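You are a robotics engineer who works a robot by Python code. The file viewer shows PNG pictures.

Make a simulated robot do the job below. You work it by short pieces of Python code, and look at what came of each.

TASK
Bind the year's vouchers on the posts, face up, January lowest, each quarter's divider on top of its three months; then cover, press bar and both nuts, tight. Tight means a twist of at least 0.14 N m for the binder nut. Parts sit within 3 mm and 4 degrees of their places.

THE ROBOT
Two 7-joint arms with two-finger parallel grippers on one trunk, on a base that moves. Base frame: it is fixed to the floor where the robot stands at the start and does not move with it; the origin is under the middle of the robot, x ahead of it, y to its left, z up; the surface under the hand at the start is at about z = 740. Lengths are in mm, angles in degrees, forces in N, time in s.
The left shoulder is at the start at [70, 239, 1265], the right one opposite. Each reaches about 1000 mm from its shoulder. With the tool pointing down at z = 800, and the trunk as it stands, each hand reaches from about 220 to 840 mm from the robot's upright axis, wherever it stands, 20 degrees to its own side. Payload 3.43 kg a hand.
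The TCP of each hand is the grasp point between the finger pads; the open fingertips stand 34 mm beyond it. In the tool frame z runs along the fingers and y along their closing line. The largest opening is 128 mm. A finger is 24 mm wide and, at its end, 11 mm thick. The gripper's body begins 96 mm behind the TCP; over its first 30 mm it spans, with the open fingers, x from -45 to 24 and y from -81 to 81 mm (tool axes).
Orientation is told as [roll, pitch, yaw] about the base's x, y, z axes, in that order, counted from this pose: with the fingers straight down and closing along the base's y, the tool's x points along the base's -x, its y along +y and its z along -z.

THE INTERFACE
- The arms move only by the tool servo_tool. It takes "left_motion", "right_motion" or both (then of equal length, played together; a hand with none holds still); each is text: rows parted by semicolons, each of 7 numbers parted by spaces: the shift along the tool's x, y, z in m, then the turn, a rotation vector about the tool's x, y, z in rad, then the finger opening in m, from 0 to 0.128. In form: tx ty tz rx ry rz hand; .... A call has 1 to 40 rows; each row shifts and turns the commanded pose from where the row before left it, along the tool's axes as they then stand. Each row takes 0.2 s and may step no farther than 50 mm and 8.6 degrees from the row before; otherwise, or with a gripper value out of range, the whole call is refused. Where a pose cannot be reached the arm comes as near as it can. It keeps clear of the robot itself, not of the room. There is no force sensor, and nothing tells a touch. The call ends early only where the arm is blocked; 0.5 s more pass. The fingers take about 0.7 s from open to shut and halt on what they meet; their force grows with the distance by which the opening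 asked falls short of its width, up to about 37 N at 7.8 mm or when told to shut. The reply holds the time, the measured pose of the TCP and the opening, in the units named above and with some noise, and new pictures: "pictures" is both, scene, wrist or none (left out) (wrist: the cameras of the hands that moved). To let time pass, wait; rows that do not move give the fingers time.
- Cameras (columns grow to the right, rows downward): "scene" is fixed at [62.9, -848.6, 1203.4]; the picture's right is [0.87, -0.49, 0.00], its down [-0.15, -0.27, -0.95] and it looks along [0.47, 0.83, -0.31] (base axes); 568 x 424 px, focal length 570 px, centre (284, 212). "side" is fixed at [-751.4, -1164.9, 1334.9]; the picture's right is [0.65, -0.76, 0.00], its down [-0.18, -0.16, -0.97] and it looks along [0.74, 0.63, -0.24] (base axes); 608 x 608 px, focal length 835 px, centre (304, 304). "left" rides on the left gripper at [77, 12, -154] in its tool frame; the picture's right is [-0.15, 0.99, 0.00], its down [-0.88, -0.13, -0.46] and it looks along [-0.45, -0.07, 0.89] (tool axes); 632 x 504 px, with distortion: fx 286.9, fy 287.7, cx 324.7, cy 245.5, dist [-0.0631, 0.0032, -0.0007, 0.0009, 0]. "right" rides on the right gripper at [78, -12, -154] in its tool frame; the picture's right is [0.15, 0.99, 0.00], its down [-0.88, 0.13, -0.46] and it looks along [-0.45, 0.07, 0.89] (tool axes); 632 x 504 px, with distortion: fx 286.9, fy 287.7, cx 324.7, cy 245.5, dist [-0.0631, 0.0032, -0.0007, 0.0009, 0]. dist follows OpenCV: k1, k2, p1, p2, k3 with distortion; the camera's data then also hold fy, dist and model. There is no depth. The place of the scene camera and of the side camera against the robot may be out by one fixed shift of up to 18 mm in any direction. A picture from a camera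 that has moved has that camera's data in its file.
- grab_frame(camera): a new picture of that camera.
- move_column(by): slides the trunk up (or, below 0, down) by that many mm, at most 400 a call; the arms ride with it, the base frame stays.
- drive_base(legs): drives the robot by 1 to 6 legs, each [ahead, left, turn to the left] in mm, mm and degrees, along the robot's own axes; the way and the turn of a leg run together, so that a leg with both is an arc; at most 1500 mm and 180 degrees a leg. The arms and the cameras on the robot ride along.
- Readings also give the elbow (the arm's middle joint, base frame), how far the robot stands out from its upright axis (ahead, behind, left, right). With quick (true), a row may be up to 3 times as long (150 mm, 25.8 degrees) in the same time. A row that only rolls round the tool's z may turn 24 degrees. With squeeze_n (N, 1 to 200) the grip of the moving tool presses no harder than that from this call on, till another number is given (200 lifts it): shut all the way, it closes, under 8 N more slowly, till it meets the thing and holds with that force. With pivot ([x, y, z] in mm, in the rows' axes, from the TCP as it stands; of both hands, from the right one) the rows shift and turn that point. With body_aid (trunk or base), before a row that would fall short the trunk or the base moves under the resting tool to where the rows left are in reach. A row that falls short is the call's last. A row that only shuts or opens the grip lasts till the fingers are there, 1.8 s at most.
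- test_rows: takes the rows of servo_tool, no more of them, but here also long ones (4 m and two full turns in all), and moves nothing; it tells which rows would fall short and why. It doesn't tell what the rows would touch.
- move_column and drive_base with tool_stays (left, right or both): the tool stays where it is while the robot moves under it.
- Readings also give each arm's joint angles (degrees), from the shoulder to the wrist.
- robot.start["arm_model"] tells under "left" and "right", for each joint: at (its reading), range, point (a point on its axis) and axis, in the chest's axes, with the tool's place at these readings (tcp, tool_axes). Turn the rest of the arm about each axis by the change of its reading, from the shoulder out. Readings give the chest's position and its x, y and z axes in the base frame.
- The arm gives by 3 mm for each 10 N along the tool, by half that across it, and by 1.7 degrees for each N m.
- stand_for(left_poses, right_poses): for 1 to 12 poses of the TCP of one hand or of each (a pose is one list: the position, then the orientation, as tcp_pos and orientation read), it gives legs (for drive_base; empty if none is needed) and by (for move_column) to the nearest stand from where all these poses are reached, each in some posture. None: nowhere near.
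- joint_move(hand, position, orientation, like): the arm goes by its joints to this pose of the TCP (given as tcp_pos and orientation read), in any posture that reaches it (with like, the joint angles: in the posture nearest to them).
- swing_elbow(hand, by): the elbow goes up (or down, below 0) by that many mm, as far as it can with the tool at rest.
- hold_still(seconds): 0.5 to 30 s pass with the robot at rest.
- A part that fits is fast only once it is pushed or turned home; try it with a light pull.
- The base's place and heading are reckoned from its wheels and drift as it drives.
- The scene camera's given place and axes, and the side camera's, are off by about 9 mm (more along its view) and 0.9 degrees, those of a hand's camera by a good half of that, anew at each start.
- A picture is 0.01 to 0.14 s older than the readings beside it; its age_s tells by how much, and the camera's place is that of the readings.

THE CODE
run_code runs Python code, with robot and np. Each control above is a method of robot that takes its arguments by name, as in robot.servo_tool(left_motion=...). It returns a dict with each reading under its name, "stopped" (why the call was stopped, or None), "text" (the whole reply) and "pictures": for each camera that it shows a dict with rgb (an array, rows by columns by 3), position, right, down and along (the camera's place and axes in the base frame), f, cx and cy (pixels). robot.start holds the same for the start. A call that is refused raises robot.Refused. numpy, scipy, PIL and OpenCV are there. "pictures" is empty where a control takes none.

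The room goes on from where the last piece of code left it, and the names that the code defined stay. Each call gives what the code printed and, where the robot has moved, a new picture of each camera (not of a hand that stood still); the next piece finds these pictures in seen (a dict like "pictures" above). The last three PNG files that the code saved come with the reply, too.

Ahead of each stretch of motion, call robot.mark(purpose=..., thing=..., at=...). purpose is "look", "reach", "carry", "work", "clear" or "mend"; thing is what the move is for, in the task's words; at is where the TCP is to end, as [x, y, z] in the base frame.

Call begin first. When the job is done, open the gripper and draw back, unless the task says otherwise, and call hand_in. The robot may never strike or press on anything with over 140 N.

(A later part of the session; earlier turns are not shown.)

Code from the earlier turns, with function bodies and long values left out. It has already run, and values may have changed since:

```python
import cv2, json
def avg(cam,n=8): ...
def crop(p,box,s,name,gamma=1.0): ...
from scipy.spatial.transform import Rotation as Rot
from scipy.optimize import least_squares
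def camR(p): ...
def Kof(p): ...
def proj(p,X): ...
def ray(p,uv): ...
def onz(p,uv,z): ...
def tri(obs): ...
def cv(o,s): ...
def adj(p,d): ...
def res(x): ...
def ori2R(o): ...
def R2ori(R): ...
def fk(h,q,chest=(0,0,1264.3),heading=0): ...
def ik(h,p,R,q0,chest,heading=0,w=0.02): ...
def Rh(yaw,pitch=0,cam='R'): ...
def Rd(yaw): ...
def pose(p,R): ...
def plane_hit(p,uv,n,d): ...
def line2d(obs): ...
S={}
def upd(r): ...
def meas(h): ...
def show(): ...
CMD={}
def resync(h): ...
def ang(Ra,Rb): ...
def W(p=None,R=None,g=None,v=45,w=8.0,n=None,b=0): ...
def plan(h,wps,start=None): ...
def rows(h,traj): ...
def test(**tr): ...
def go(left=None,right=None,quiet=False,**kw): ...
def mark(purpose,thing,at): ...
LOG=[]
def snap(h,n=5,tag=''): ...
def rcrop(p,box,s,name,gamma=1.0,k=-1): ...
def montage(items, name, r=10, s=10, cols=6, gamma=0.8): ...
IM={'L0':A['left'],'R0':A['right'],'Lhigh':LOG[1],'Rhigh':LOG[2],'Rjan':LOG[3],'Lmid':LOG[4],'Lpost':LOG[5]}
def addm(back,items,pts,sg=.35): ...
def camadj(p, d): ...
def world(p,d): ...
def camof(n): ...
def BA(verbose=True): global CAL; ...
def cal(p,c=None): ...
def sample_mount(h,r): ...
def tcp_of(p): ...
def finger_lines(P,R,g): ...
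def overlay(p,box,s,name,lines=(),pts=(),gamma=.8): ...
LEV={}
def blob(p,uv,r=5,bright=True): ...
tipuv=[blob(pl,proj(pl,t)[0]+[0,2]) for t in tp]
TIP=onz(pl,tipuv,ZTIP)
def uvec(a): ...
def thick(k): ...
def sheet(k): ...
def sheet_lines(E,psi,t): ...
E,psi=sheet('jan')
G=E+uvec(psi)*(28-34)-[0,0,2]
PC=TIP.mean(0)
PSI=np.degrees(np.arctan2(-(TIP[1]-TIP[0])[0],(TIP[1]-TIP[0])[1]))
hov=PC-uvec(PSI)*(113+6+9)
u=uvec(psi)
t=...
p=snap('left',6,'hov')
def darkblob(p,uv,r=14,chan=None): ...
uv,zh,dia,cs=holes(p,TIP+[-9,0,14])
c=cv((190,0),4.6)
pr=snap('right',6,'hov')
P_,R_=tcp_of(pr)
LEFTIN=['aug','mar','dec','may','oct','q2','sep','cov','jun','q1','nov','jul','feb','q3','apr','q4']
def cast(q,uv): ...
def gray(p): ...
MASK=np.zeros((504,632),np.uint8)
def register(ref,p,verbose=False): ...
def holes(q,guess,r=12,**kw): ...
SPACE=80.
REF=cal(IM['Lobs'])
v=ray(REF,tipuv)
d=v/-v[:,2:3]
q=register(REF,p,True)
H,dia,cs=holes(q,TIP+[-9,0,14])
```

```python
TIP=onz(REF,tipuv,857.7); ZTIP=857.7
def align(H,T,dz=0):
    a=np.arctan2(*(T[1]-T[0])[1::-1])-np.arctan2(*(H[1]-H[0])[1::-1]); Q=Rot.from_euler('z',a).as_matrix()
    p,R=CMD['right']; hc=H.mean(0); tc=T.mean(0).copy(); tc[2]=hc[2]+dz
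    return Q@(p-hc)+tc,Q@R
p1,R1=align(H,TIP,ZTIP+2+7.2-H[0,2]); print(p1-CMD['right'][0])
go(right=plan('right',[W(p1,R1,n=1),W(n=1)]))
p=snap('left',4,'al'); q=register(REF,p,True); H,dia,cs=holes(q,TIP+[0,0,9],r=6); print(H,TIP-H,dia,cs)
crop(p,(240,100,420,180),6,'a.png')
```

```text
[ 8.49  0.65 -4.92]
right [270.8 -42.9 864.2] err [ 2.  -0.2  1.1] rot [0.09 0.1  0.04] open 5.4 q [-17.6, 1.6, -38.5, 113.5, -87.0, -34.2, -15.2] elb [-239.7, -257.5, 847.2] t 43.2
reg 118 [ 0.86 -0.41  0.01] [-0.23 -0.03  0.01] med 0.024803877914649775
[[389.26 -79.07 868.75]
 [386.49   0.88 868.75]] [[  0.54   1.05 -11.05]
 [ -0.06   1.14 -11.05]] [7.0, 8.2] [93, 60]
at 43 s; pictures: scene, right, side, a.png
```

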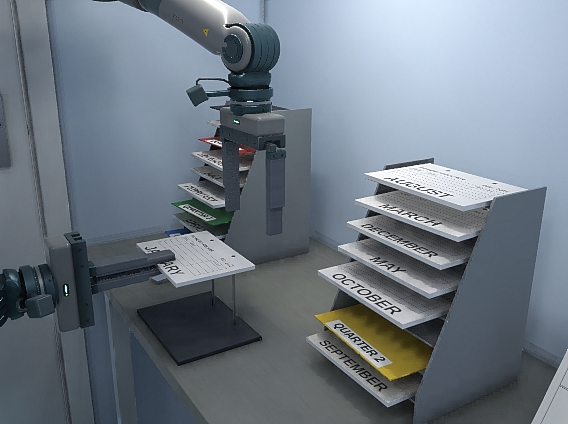

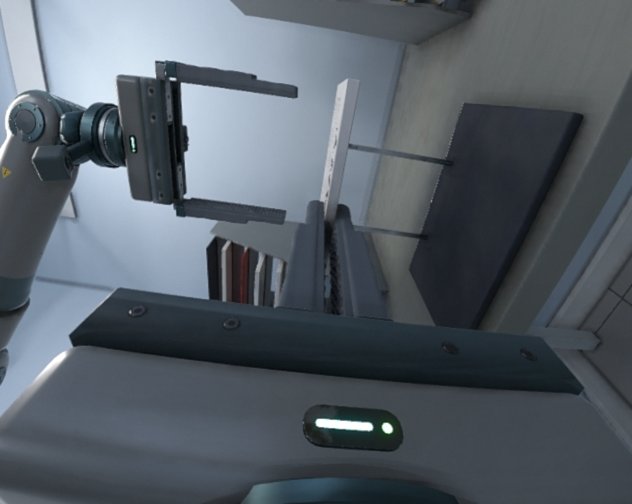

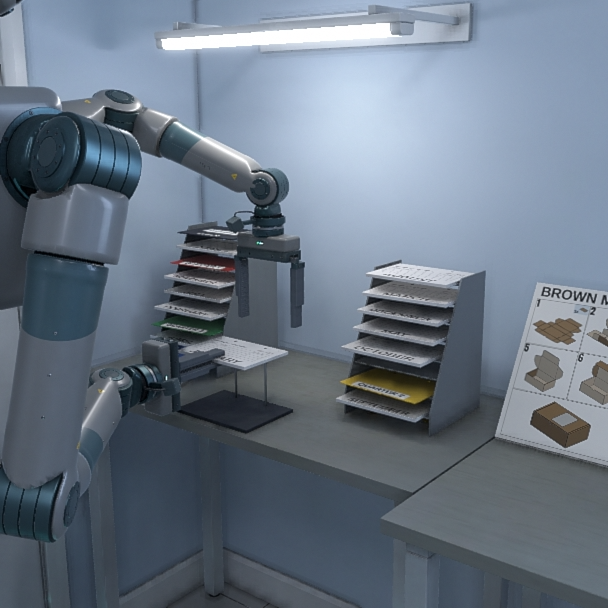

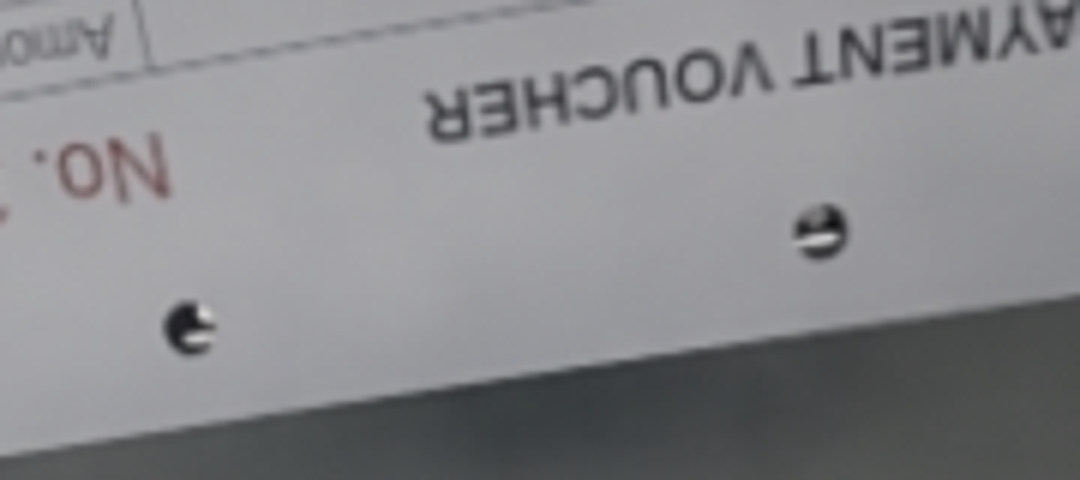

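```python
from scipy.ndimage import map_coordinates, gaussian_filter1d
def edgepts(q,X,N,rs=4.):
    im=q['rgb'].astype(float); a=proj(q,X); n=proj(q,X+N)-a; n/=np.linalg.norm(n,axis=1)[:,None]; tg=np.c_[-n[:,1],n[:,0]]
    s=np.arange(-rs-2,rs+2.01,.25); out=[]; st_=[]
    for ai,ni,ti in zip(a,n,tg):
        if not(8<ai[0]<624 and 6<ai[1]<496): out.append([np.nan]*2); st_.append(0); continue
        P=ai+s[:,None,None]*ni+np.arange(-2,2.1)[None,:,None]*ti-.5
        pr=np.stack([map_coordinates(im[...,c],[P[...,1],P[...,0]],order=1,mode='nearest').mean(1) for c in range(3)],1)
        g=np.linalg.norm(gaussian_filter1d(pr,2.5,axis=0,order=1),axis=1); g[:8]=0; g[-8:]=0; j=g.argmax()
        w=np.clip(g-.5*g[j],0,None)*(abs(np.arange(len(g))-j)<=8); out.append(ai+ni*(w@s)/max(w.sum(),1e-9)); st_.append(g[j])
    return np.array(out),np.array(st_)
def outline(q,c,psi,hw=88.,back=12.,rs=4.,umin=-65):
    x=np.r_[c,psi]
    for it in range(3):
        u,v=uvec(x[3]),uvec(x[3]+90); C=x[:3]
        a=np.linspace(umin,back-5,16); b=np.linspace(-hw+6,hw-6,30)
        X=np.r_[C+a[:,None]*u+hw*v,C+a[:,None]*u-hw*v,C+back*u+b[:,None]*v]; N=np.r_[[v]*16,[-v]*16,[u]*30]; kind=np.r_[[0]*16,[1]*16,[2]*30]
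        e,sg=edgepts(q,X,N,rs if it==0 else 2.); ok=sg>.6; rv=ray(q,e[ok]); kk=kind[ok]; o=np.array(q['position'])
        def f(x):
            Y=o+rv*((x[2]-o[2])/rv[:,2])[:,None]-x[:3]; A_=Y@uvec(x[3]); B_=Y@uvec(x[3]+90)
            return np.where(kk==0,B_-hw,np.where(kk==1,-B_-hw,A_-back))/.15
        s=least_squares(f,x,loss='cauchy'); x=s.x
    return x,(int(ok.sum()),round(float(np.median(abs(s.fun))*.15),2),round(float(np.mean(abs(s.fun)<3)),2))
def hpose(H): d=H[1]-H[0]; return np.r_[H.mean(0),np.degrees(np.arctan2(-d[0],d[1]))]
def hpts(x): v=uvec(x[3]+90); return np.array([x[:3]-40*v,x[:3]+40*v])
p_h=[l for l in LOG if l['tag']=='hov' and l['hand']=='left'][-1]
q1=register(REF,p_h); H1=holes(q1,TIP+[-9,0,14])[0]; h1=hpose(H1); o1,i1=outline(q1,h1[:3],h1[3]); print(h1,o1,i1)
o2,i2=outline(q,hpose(TIP)[:3]+[0,0,9],PSI); print(o2,i2, 'err',hpose(TIP)-(o2+h1-o1))
```

```text
[379.66 -39.6  871.82   1.95] [379.68 -39.52 872.06   1.9 ] (62, 0.03, 1.0)
[388.26 -38.83 866.84   2.13] (62, 0.03, 1.0) err [-0.13  0.91 -8.91  0.23]
at 43 s; pictures: none, as the robot has not moved
```

```python
OFF=h1-o1
def look(guess,n=3,rs=4.):
    p=snap('left',n,'al'); q=register(REF,p); o,i=outline(q,guess[:3],guess[3],rs=rs); return o+OFF,i,q
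cur=o2+OFF
p1,R1=align(hpts(cur),TIP,-0.8); print(p1-CMD['right'][0])
go(right=plan('right',[W(p1,R1,n=1),W(n=1)]))
cur,i,q=look(cur); print(cur,i,'err',hpose(TIP)-cur)
```

```text
[-0.11  0.43 -0.8 ]
right [270.9 -42.4 864. ] err [ 2.2 -0.1  1.7] rot [ 0.09  0.11 -0.19] open 5.4 q [-17.6, 1.5, -38.5, 113.5, -87.1, -34.2, -15.2] elb [-239.7, -257.5, 847.2] t 43.6
[387.95 -38.52 866.33   2.45] (62, 0.04, 1.0) err [ 0.17  0.52 -8.63 -0.05]
at 44 s; pictures: scene, side
```

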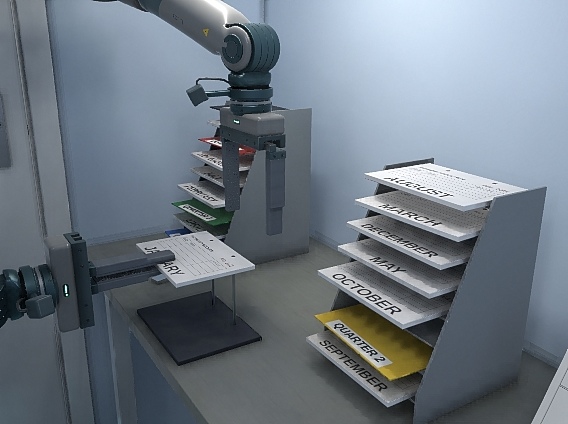

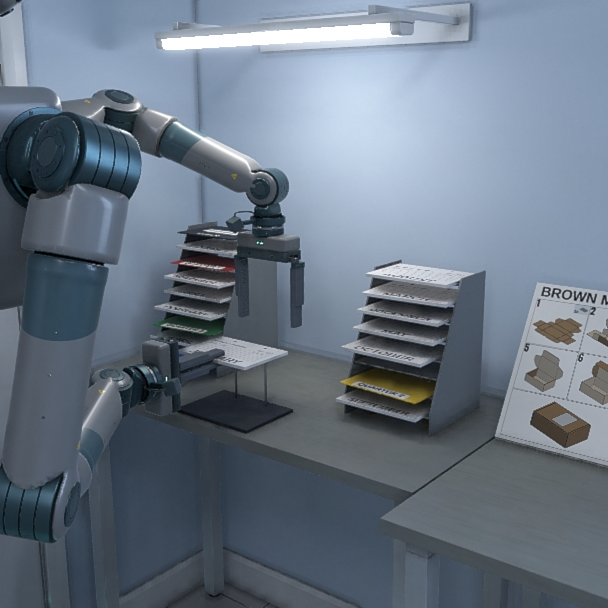

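```python
p1,R1=CMD['right']
go(right=plan('right',[W(p1+[0.1,0.4,-1],n=1),W(p1+[0.1,0.4,-8],n=2),W(n=1)]))
cur,i,q=look(cur-[0,0,8,0],rs=6); print(cur,i,'err',hpose(TIP)-cur); crop(q,(240,100,420,180),6,'a.png')
```

```text
right [269.2 -41.  857.1] err [0.4 0.9 2.8] rot [ 0.09  0.11 -0.19] open 5.4 q [-17.5, 1.8, -38.7, 112.1, -89.1, -34.4, -12.5] elb [-235.2, -261.7, 847.9] t 44.6
[387.21 -37.88 859.17   2.44] (62, 0.03, 1.0) err [ 0.91 -0.12 -1.47 -0.03]
at 45 s; pictures: scene, right, side, a.png
```

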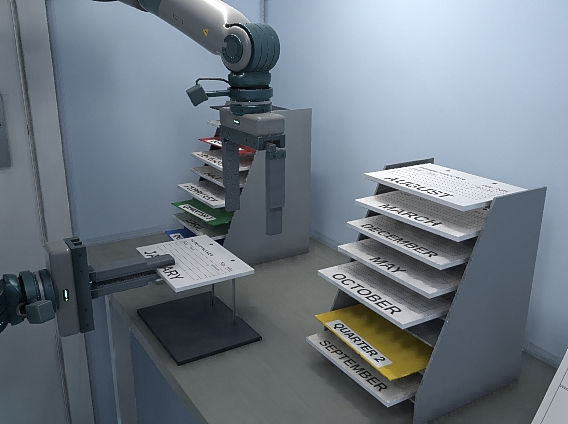

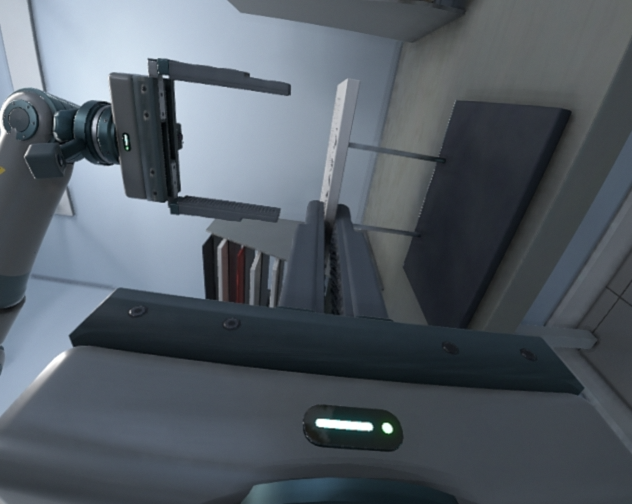

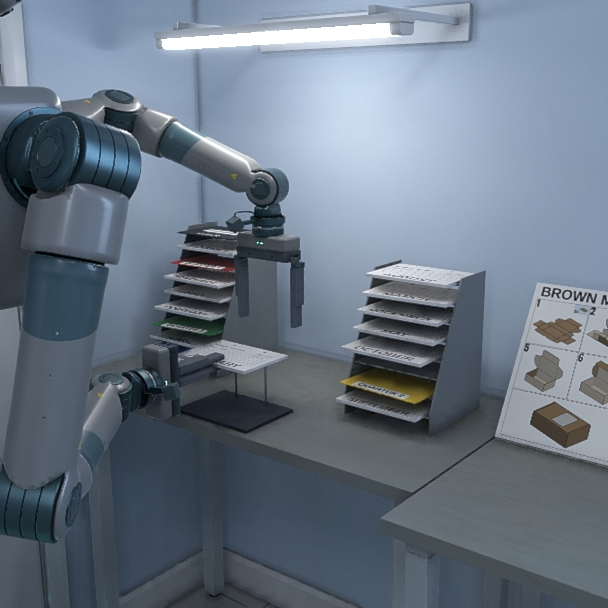

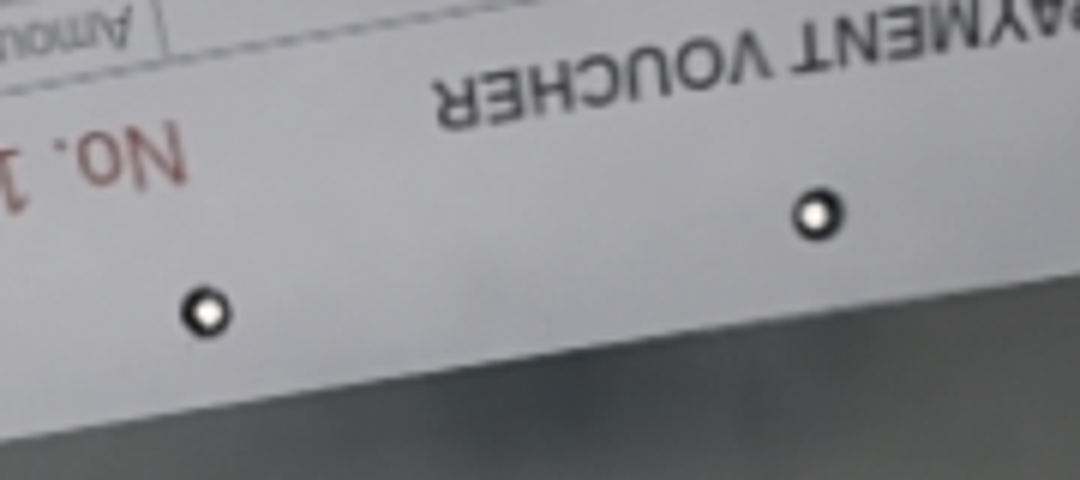

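```python
print(onz(q,[blob(q,(274.5,152),3),blob(q,(376,135.7),3)],ZTIP))
p1,R1=CMD['right']; P_,R_=tcp_of(snap('right',4,'r')); print(P_,p1)
zend=765.5-(P_[2]-p1[2])
mark('carry','January vouchers',(p1[0],p1[1],zend))
go(right=plan('right',[W(p1-[0,0,10],n=1),W((p1[0],p1[1],zend+8),v=22),W((p1[0],p1[1],zend),n=1),W(n=1)]))
p=snap('left',4,'down'); pr=snap('right',3,'down')
crop(p,(200,0,440,180),5,'a.png'); crop(pr,(280,40,480,300),4.5,'b.png')
```

```text
[[389.23 -77.76 857.7 ]
 [385.69   1.67 857.7 ]]
[269.45 -43.36 855.82] [268.79 -41.91 854.28]
right [270.2 -41.8 765.4] err [1.4 0.1 1.4] rot [ 0.09  0.11 -0.09] open 5.4 q [-13.1, 5.0, -42.5, 95.8, -103.6, -40.9, 11.1] elb [-206.2, -279.9, 841.7] t 46.2
at 46 s; pictures: scene, right, side, a.png, b.png
```

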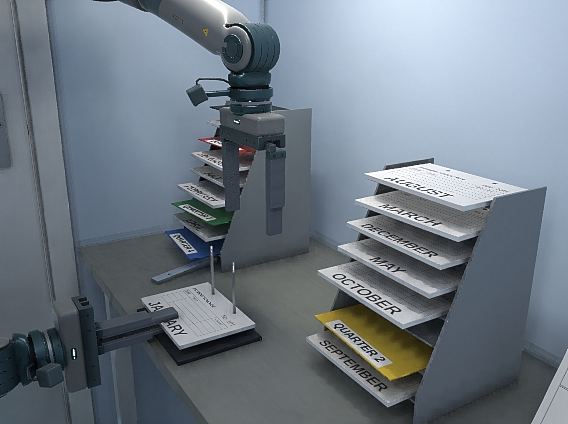

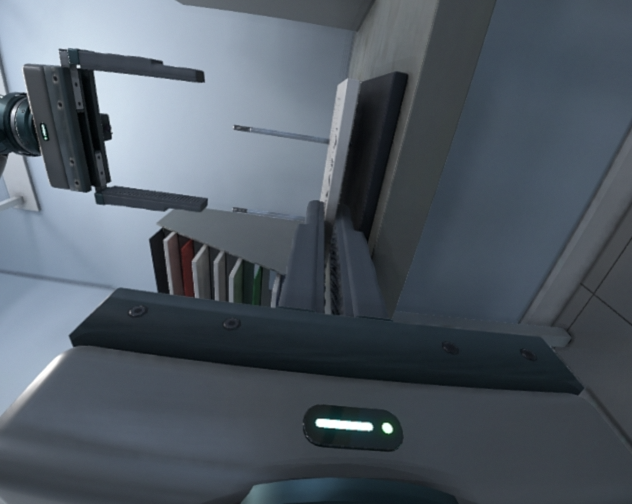

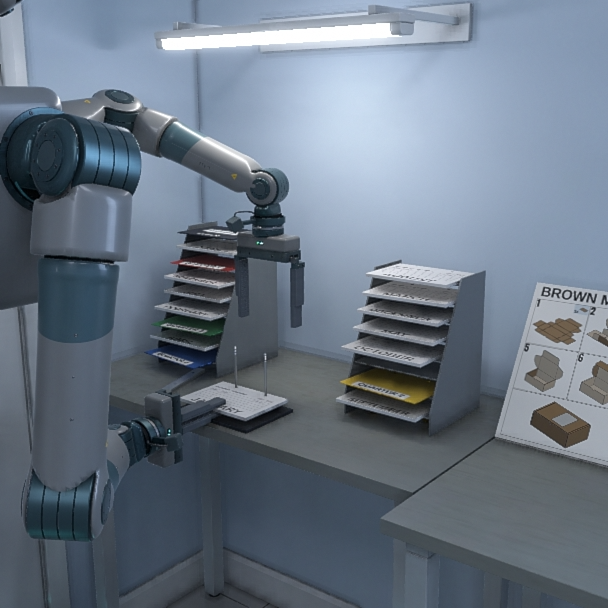

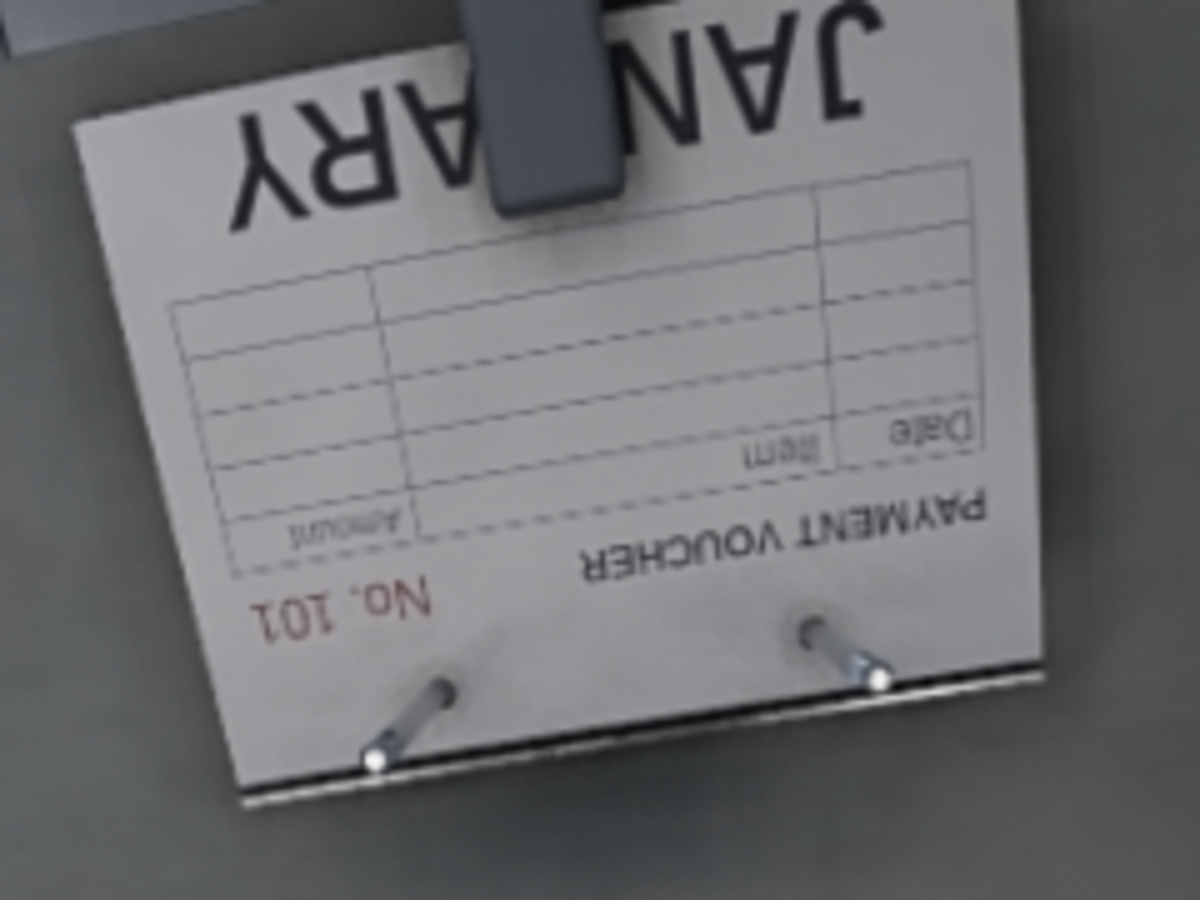

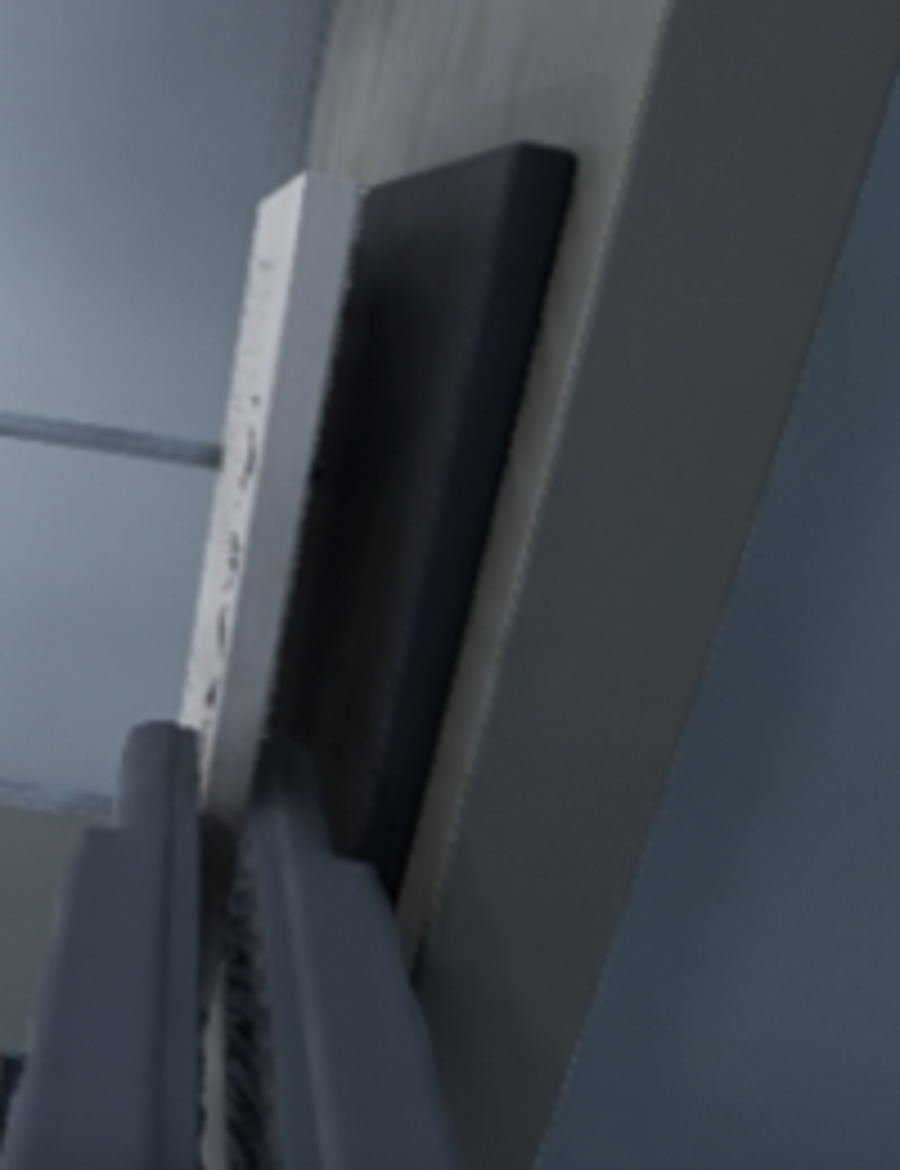

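```python
TH={k:(2.4 if k[0]=='q' else 3. if k=='cov' else 7.) for k in LEV}
LRACK=['cov','jun','q1','nov','jul','feb','q3','apr','q4']
NAME=dict(jan='January vouchers',feb='February vouchers',mar='March vouchers',apr='April vouchers',may='May vouchers',jun='June vouchers',jul='July vouchers',aug='August vouchers',sep='September vouchers',oct='October vouchers',nov='November vouchers',dec='December vouchers',q1='Quarter 1 divider',q2='Quarter 2 divider',q3='Quarter 3 divider',q4='Quarter 4 divider',cov='cover')
def shelfz(k): return 774.6+33.05*LEV[k]
def grasp(k,phi=None,depth=28,side=0):
    E,psi=sheet(k); phi=(22 if k in LRACK else 0) if phi is None else phi
    tip=E+uvec(psi)*depth+uvec(psi+90)*side; G=tip-34*uvec(psi+phi); G[2]=shelfz(k)+TH[k]/2+.6
    rack=[j for j in LEFTIN if (j in LRACK)==(k in LRACK) and abs(LEV[j]-LEV[k])<=1]
    lead=max(E[0]-sheet(j)[0][0] for j in rack)
    pre=G-uvec(psi)*(depth+lead+20)
    return dict(k=k,E=E,psi=psi,phi=phi,G=G,pre=pre,R=Rh(psi+phi),g=TH[k]+11,depth=depth,side=side)
def approach(gr):
    p,R=CMD['right']; pre=gr['pre']; via=pre-uvec(gr['psi'])*55; via[0]=min(via[0],max(330,pre[0]-70))
    via[1]+=np.sign(p[1]-pre[1])*20
    return [W(via,gr['R'],g=gr['g'],v=48,b=1),W(pre,v=35),W(n=1)]
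def release(g):
    p,R=CMD['right']; return [W(g=g,n=1),W(n=1),W(p-uvec(PSI)*50,v=25,b=1)]
gr=grasp('feb'); print(gr['G'],gr['pre'])
t1=plan('right',release(14)); 
t2=plan('right',release(14)+approach(gr)+[W(gr['G']),W(gr['G']-uvec(3)*140)]); test(right=t2)
p1,R1=CMD['right']; mark('clear','January vouchers',p1-uvec(PSI)*50)
go(right=t1)
```

```text
[439.21 214.87 877.85] [381.78 211.52 877.85]
right 19 every row is in reach
right [220.  -44.4 765.4] err [ 1.2 -0.4  1.4] rot [-0.09 -0.21 -0.09] open 13.8 q [-17.6, 7.1, -45.3, 98.6, -107.3, -44.4, 12.8] elb [-239.2, -294.6, 849.6] t 47.8
at 48 s; pictures: scene, right, side
```

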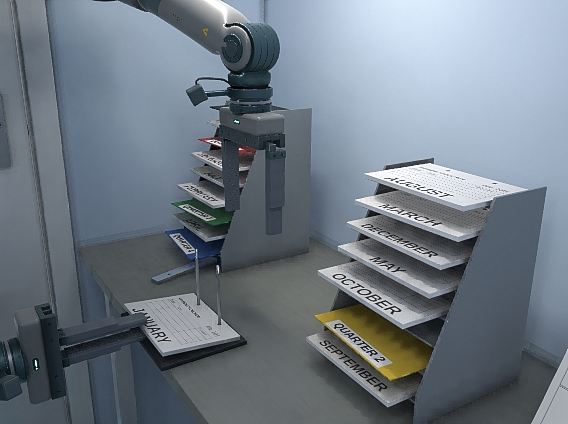

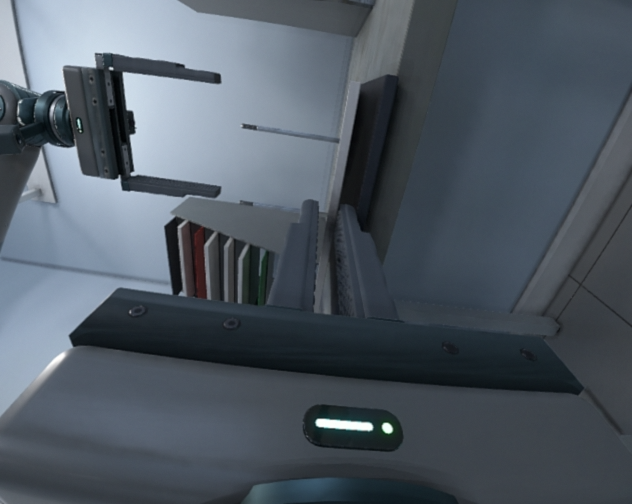

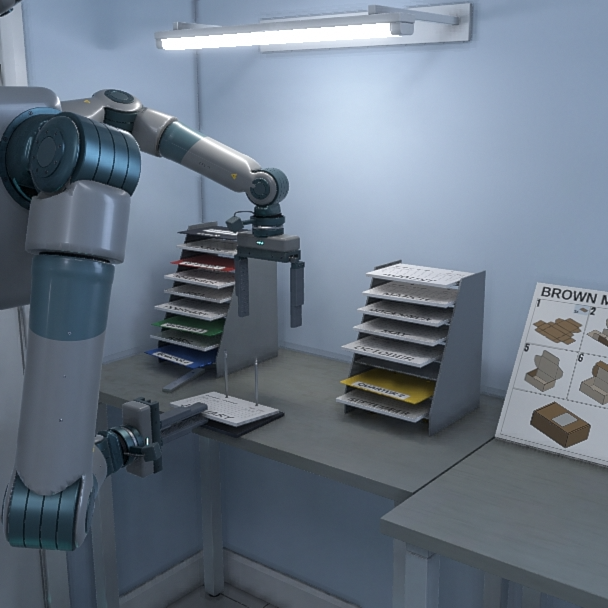

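```python
p=snap('left',5,'drag'); pr=snap('right',5,'drag'); s_=avg('scene',5)
crop(p,(190,0,440,160),5,'a.png',.8); crop(pr,(280,40,440,320),4.5,'b.png',.7); crop(s_,(40,240,270,400),5.5,'c.png',.8)
```

```text
at 48 s; pictures: a.png, b.png, c.png
```

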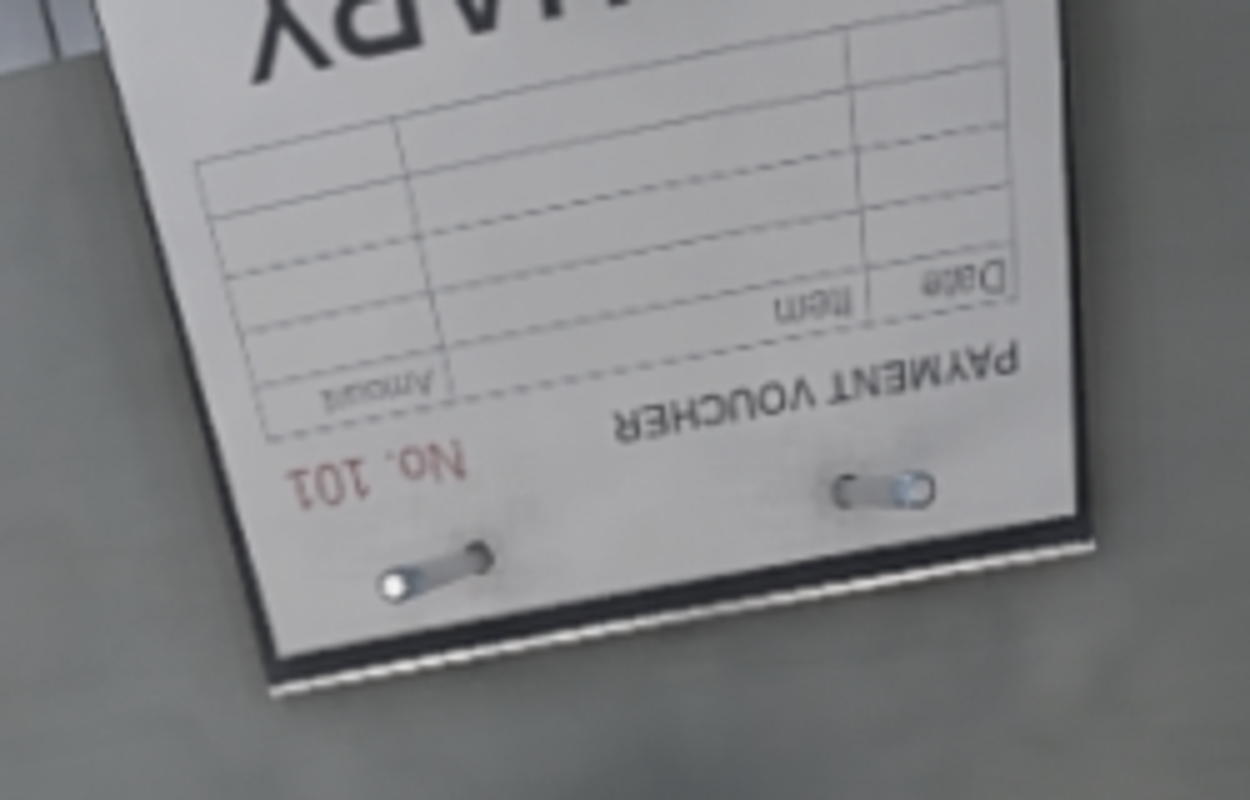

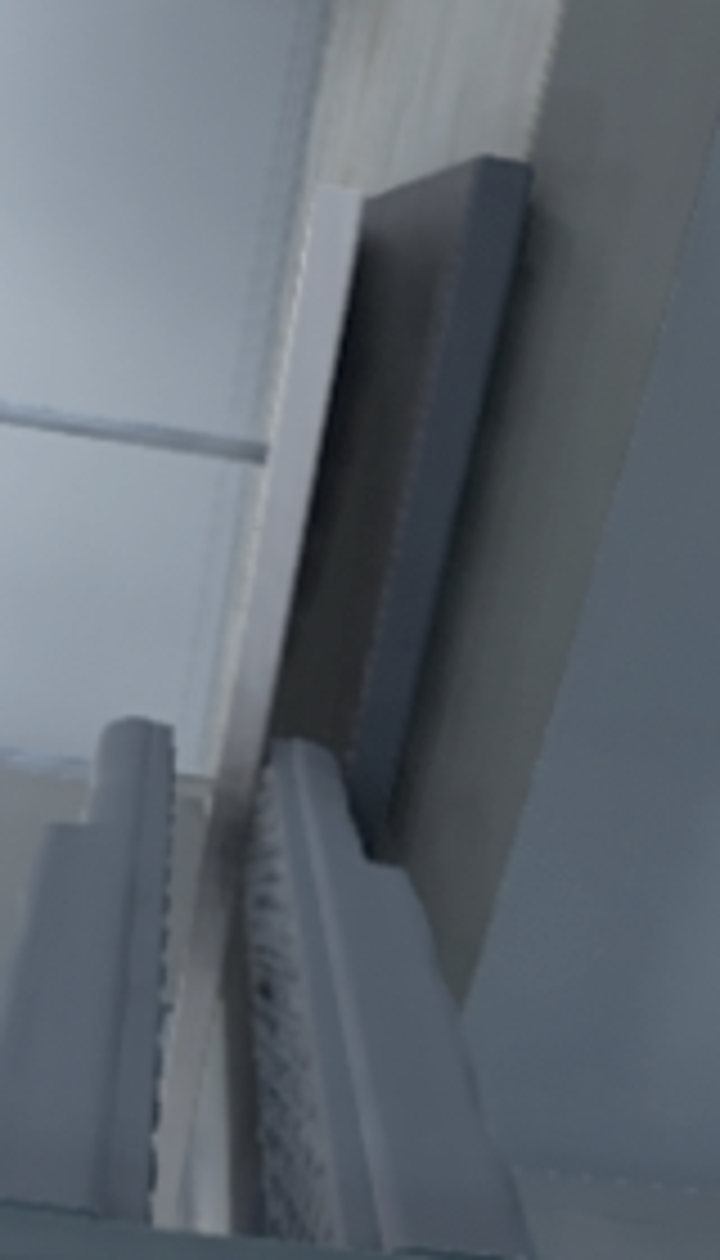

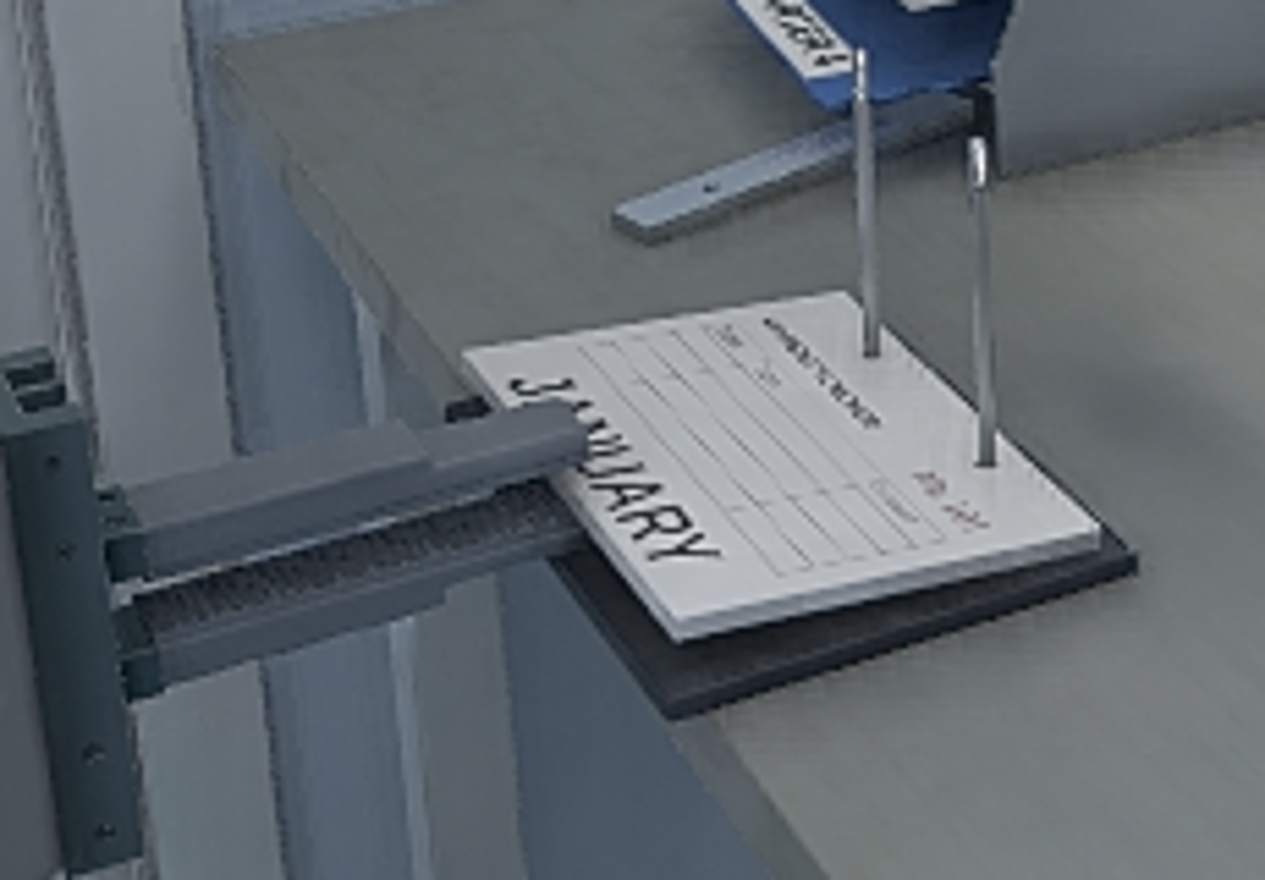

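```python
p1,R1=CMD['right']
mark('reach',NAME['feb'],gr['G'])
t=plan('right',[W(p1-uvec(PSI)*35+[0,0,0],n=1),W(p1-uvec(PSI)*35+[0,25,25],n=1)]+approach(gr))
go(right=t)
def precheck(gr,name='a.png'):
    p=snap('right',4,'pre'); P_,R_=tcp_of(p)
    ks=[j for j in LEFTIN+[gr['k']] if (j in LRACK)==(gr['k'] in LRACK) and abs(LEV[j]-LEV[gr['k']])<=1]; Ls=[]
    for j in set(ks):
        E,psi=sheet(j); E=E.copy(); E[2]=shelfz(j)+TH[j]; Ls+=sheet_lines(E,psi,TH[j])
    overlay(cal(p),(230,40,430,300),4,name,Ls+finger_lines(P_,R_,S['right_opening'])); return p,P_,R_
p,P_,R_=precheck(gr); print(P_-CMD['right'][0])
pl=snap('left',5,'tips'); crop(pl,(190,0,440,160),5,'b.png',.8)
```

```text
right [383.1 212.9 879.7] err [1.3 1.4 1.9] rot [ 0.04 -0.09  0.06] open 18.6 q [18.3, -6.3, -63.2, 84.0, -67.6, -39.9, -11.7] elb [14.6, -191.1, 865.4] t 51.0
[0.89 0.72 1.05]
at 51 s; pictures: scene, right, side, a.png, b.png
```

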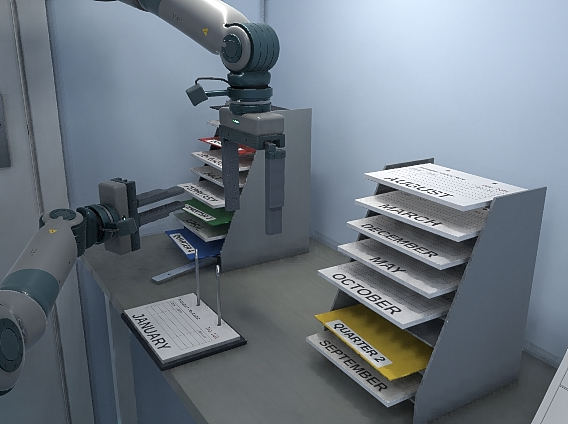

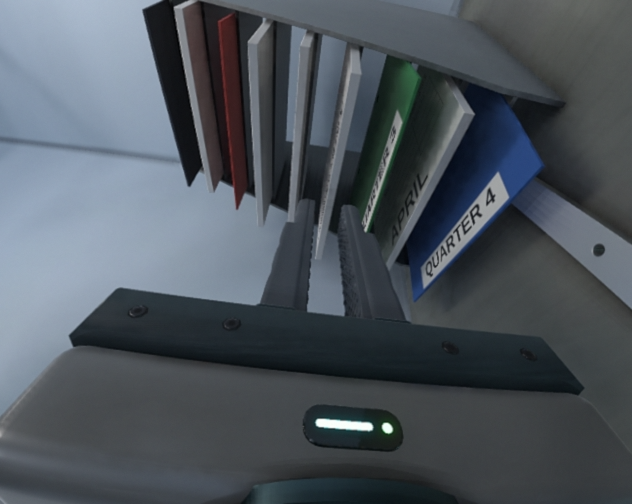

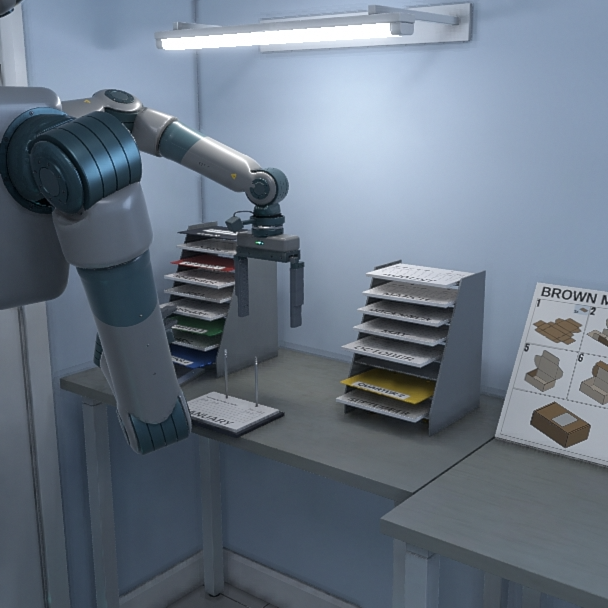

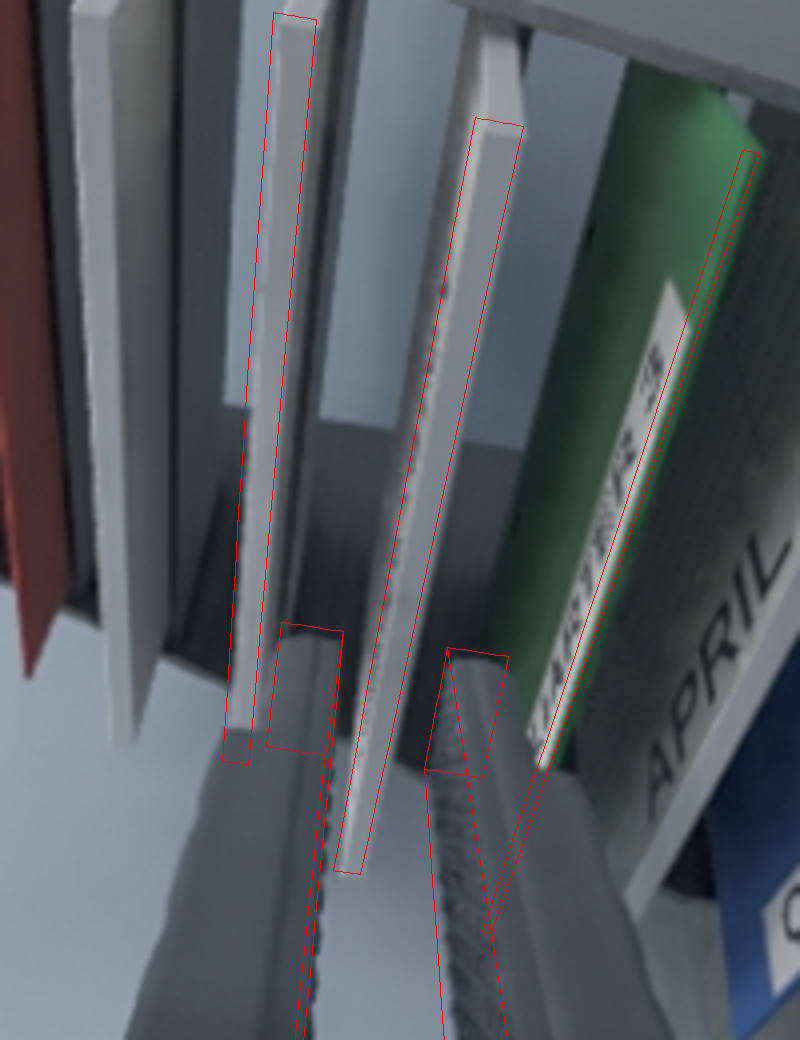

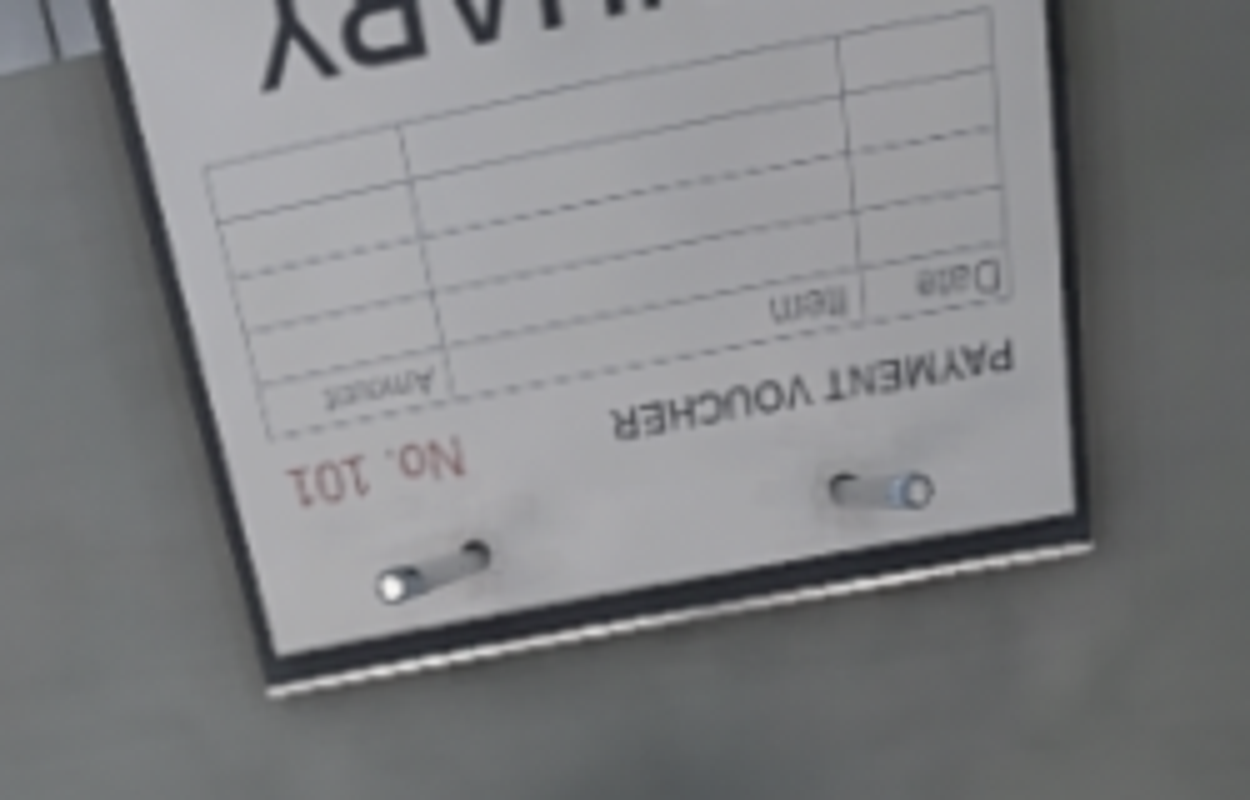

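```python
def tipfind(q,uv,r=7):
    g=q['rgb'].astype(np.float32).mean(2); x0,y0=int(round(uv[0]))-r-5,int(round(uv[1]))-r-5; n=2*r+10; s=5
    w=cv2.resize(g[y0:y0+n,x0:x0+n],None,fx=s,fy=s,interpolation=cv2.INTER_CUBIC)
    yy,xx=np.mgrid[-20:21,-20:21]/s; rr_=np.hypot(xx,yy); a=(rr_<=1.5)*1.; b=((rr_>=2.4)&(rr_<=3.2))*1.
    resp=cv2.filter2D(w,-1,(a/a.sum()-b/b.sum()).astype(np.float32))[25:-25,25:-25]; j,i=np.unravel_index(resp.argmax(),resp.shape)
    m=np.clip(resp-.7*resp.max(),0,None); Y,X=np.mgrid[0:m.shape[0],0:m.shape[1]]; m*=np.hypot(X-i,Y-j)<9
    return np.array([x0+(25+(m*X).sum()/m.sum()+.5)/s,y0+(25+(m*Y).sum()/m.sum()+.5)/s]),float(resp.max())
def cast(q,uv):
    v=ray(q,uv); o=np.array(q['position']); best=(739.5-o[2])/v[:,2]
    pl_=[(*sheet(k),125) for k in LEFTIN]+[(np.array([x+12.7*i,y,774.6+33.05*i]),2.5,200-12.7*i) for x,y,n in((483,-304,8),(463,237,9)) for i in range(n)]
    for E,psi,ln in pl_:
        t=(E[2]-o[2])/v[:,2]; X=o+v*t[:,None]-E; a=X@uvec(psi); b=X@uvec(psi+90)
        ok=(t>0)&(a>-3)&(a<ln+3)&(abs(b)<93)&(t<best); best=np.where(ok,t,best)
    for x,y in((478,-205),(466,141)):
        n=uvec(92.5); t=((np.array([x,y,0])-o)@n)/(v@n); X=o+v*t[:,None]
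        ok=(t>0)&(X[:,2]>739)&(X[:,2]<1030)&(X[:,0]>x-3+np.clip(X[:,2]-775,0,None)*.385)&(t<best); best=np.where(ok,t,best)
    return o+v*best[:,None]
def findtips(p=None,guess=None,r=7):
    global REF,TIP,PC,PSI
    p=p or snap('left',5,'tips'); REF=register(REF,p,True)
    g=proj(REF,TIP) if guess is None else guess
    o=[tipfind(REF,x,r) for x in g]; T=onz(REF,[a for a,b in o],ZTIP); print('tips moved',(T-TIP)[:,:2].ravel(),'spacing',round(np.linalg.norm(T[0]-T[1]),2),'resp',[round(b) for a,b in o])
    TIP=T; h=hpose(T); PC=h[:3]; PSI=h[3]; print('posts',h)
c=cv((190,0),5); findtips(pl,[c(392,587),c(915,490)],4)
def tipcrop(name): 
    u=proj(REF,PC)[0]; overlay(REF,(int(u[0])-70,int(u[1])-25,int(u[0])+70,int(u[1])+25),7,name,[],list(TIP))
tipcrop('b.png')
def resync_cam(P_,R_): CMD['right']=(P_,R_)
def take(gr,lift=3):
    k=gr['k']; G=gr['G']; u=uvec(gr['psi'])
    go(right=plan('right',[W(G,gr['R'],v=24),W(n=1),W(g=0,n=1)]))
    LEFTIN.remove(k); print('held thickness about',S['right_opening']+1.6)
def hoverpose(gr,gap=7):
    Hc=gr['E']+uvec(gr['psi'])*112; Q=Rot.from_euler('z',PSI-gr['psi'],degrees=True).as_matrix()
    p=Q@(gr['G']-Hc)+PC; p[2]=ZTIP+gap+TH[gr['k']]/2+1; return p,Q@gr['R']
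def carry(gr):
    G=gr['G']; u=uvec(gr['psi']); hov,Rv=hoverpose(gr); s=np.sign(G[1]-hov[1]); mark('carry',NAME[gr['k']],hov)
    out=G+[0,0,3]-u*138
    wps=[W(G+[0,0,3]-u*8,n=1),W(out,v=40,b=1)]
    wps+=[W((min(out[0],hov[0]+22),hov[1]+s*(175 if G[2]<950 else 190),hov[2]+2),v=46,b=1),W(hov+[0,s*22,0],Rv,v=46),W(hov,n=1),W(n=1)]
    go(right=plan('right',wps))
    return np.r_[PC[:2],hov[2]+TH[gr['k']]/2-1,PSI]
resync_cam(P_,R_); TH['feb']=6.4; gr['G'][2]-=.6
take(gr); guess=carry(gr)
OFF=np.zeros(4); cur,i,q=look(guess,4,rs=8); print(cur,i,'err',hpose(TIP)-cur)
overlay(q,(190,0,460,170),4.6,'a.png',[],list(hpts(cur)))
```

```text
reg 109 [ 1.41 -0.91 -0.73] [-0.28 -0.05  0.  ] med 0.035053060396464275
tips moved [-26.56   0.53 -27.63  -0.48] spacing 79.16 resp [119, 46]
posts [361.02 -37.98 857.7    3.21]
right [439.1 215.2 879. ] err [-0.1  0.3  1.8] rot [0.09 0.04 0.06] open 5.5 q [24.1, -8.0, -61.3, 75.7, -67.2, -36.5, -7.0] elb [56.9, -180.6, 885.5] t 53.1
held thickness about 7.1
right [247.2 -58.9 869.3] err [ 0.8 -1.7  0.4] rot [0.09 0.04 0.19] open 5.8 q [0.4, 31.2, -61.5, 121.2, -71.8, -40.9, -4.8] elb [-113.9, -463.9, 881.2] t 57.0
[362.73 -39.91 872.14   3.46] (58, 0.03, 1.0) err [ -1.71   1.93 -14.44  -0.25]
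at 57 s; pictures: scene, right, side, b.png, a.png
```

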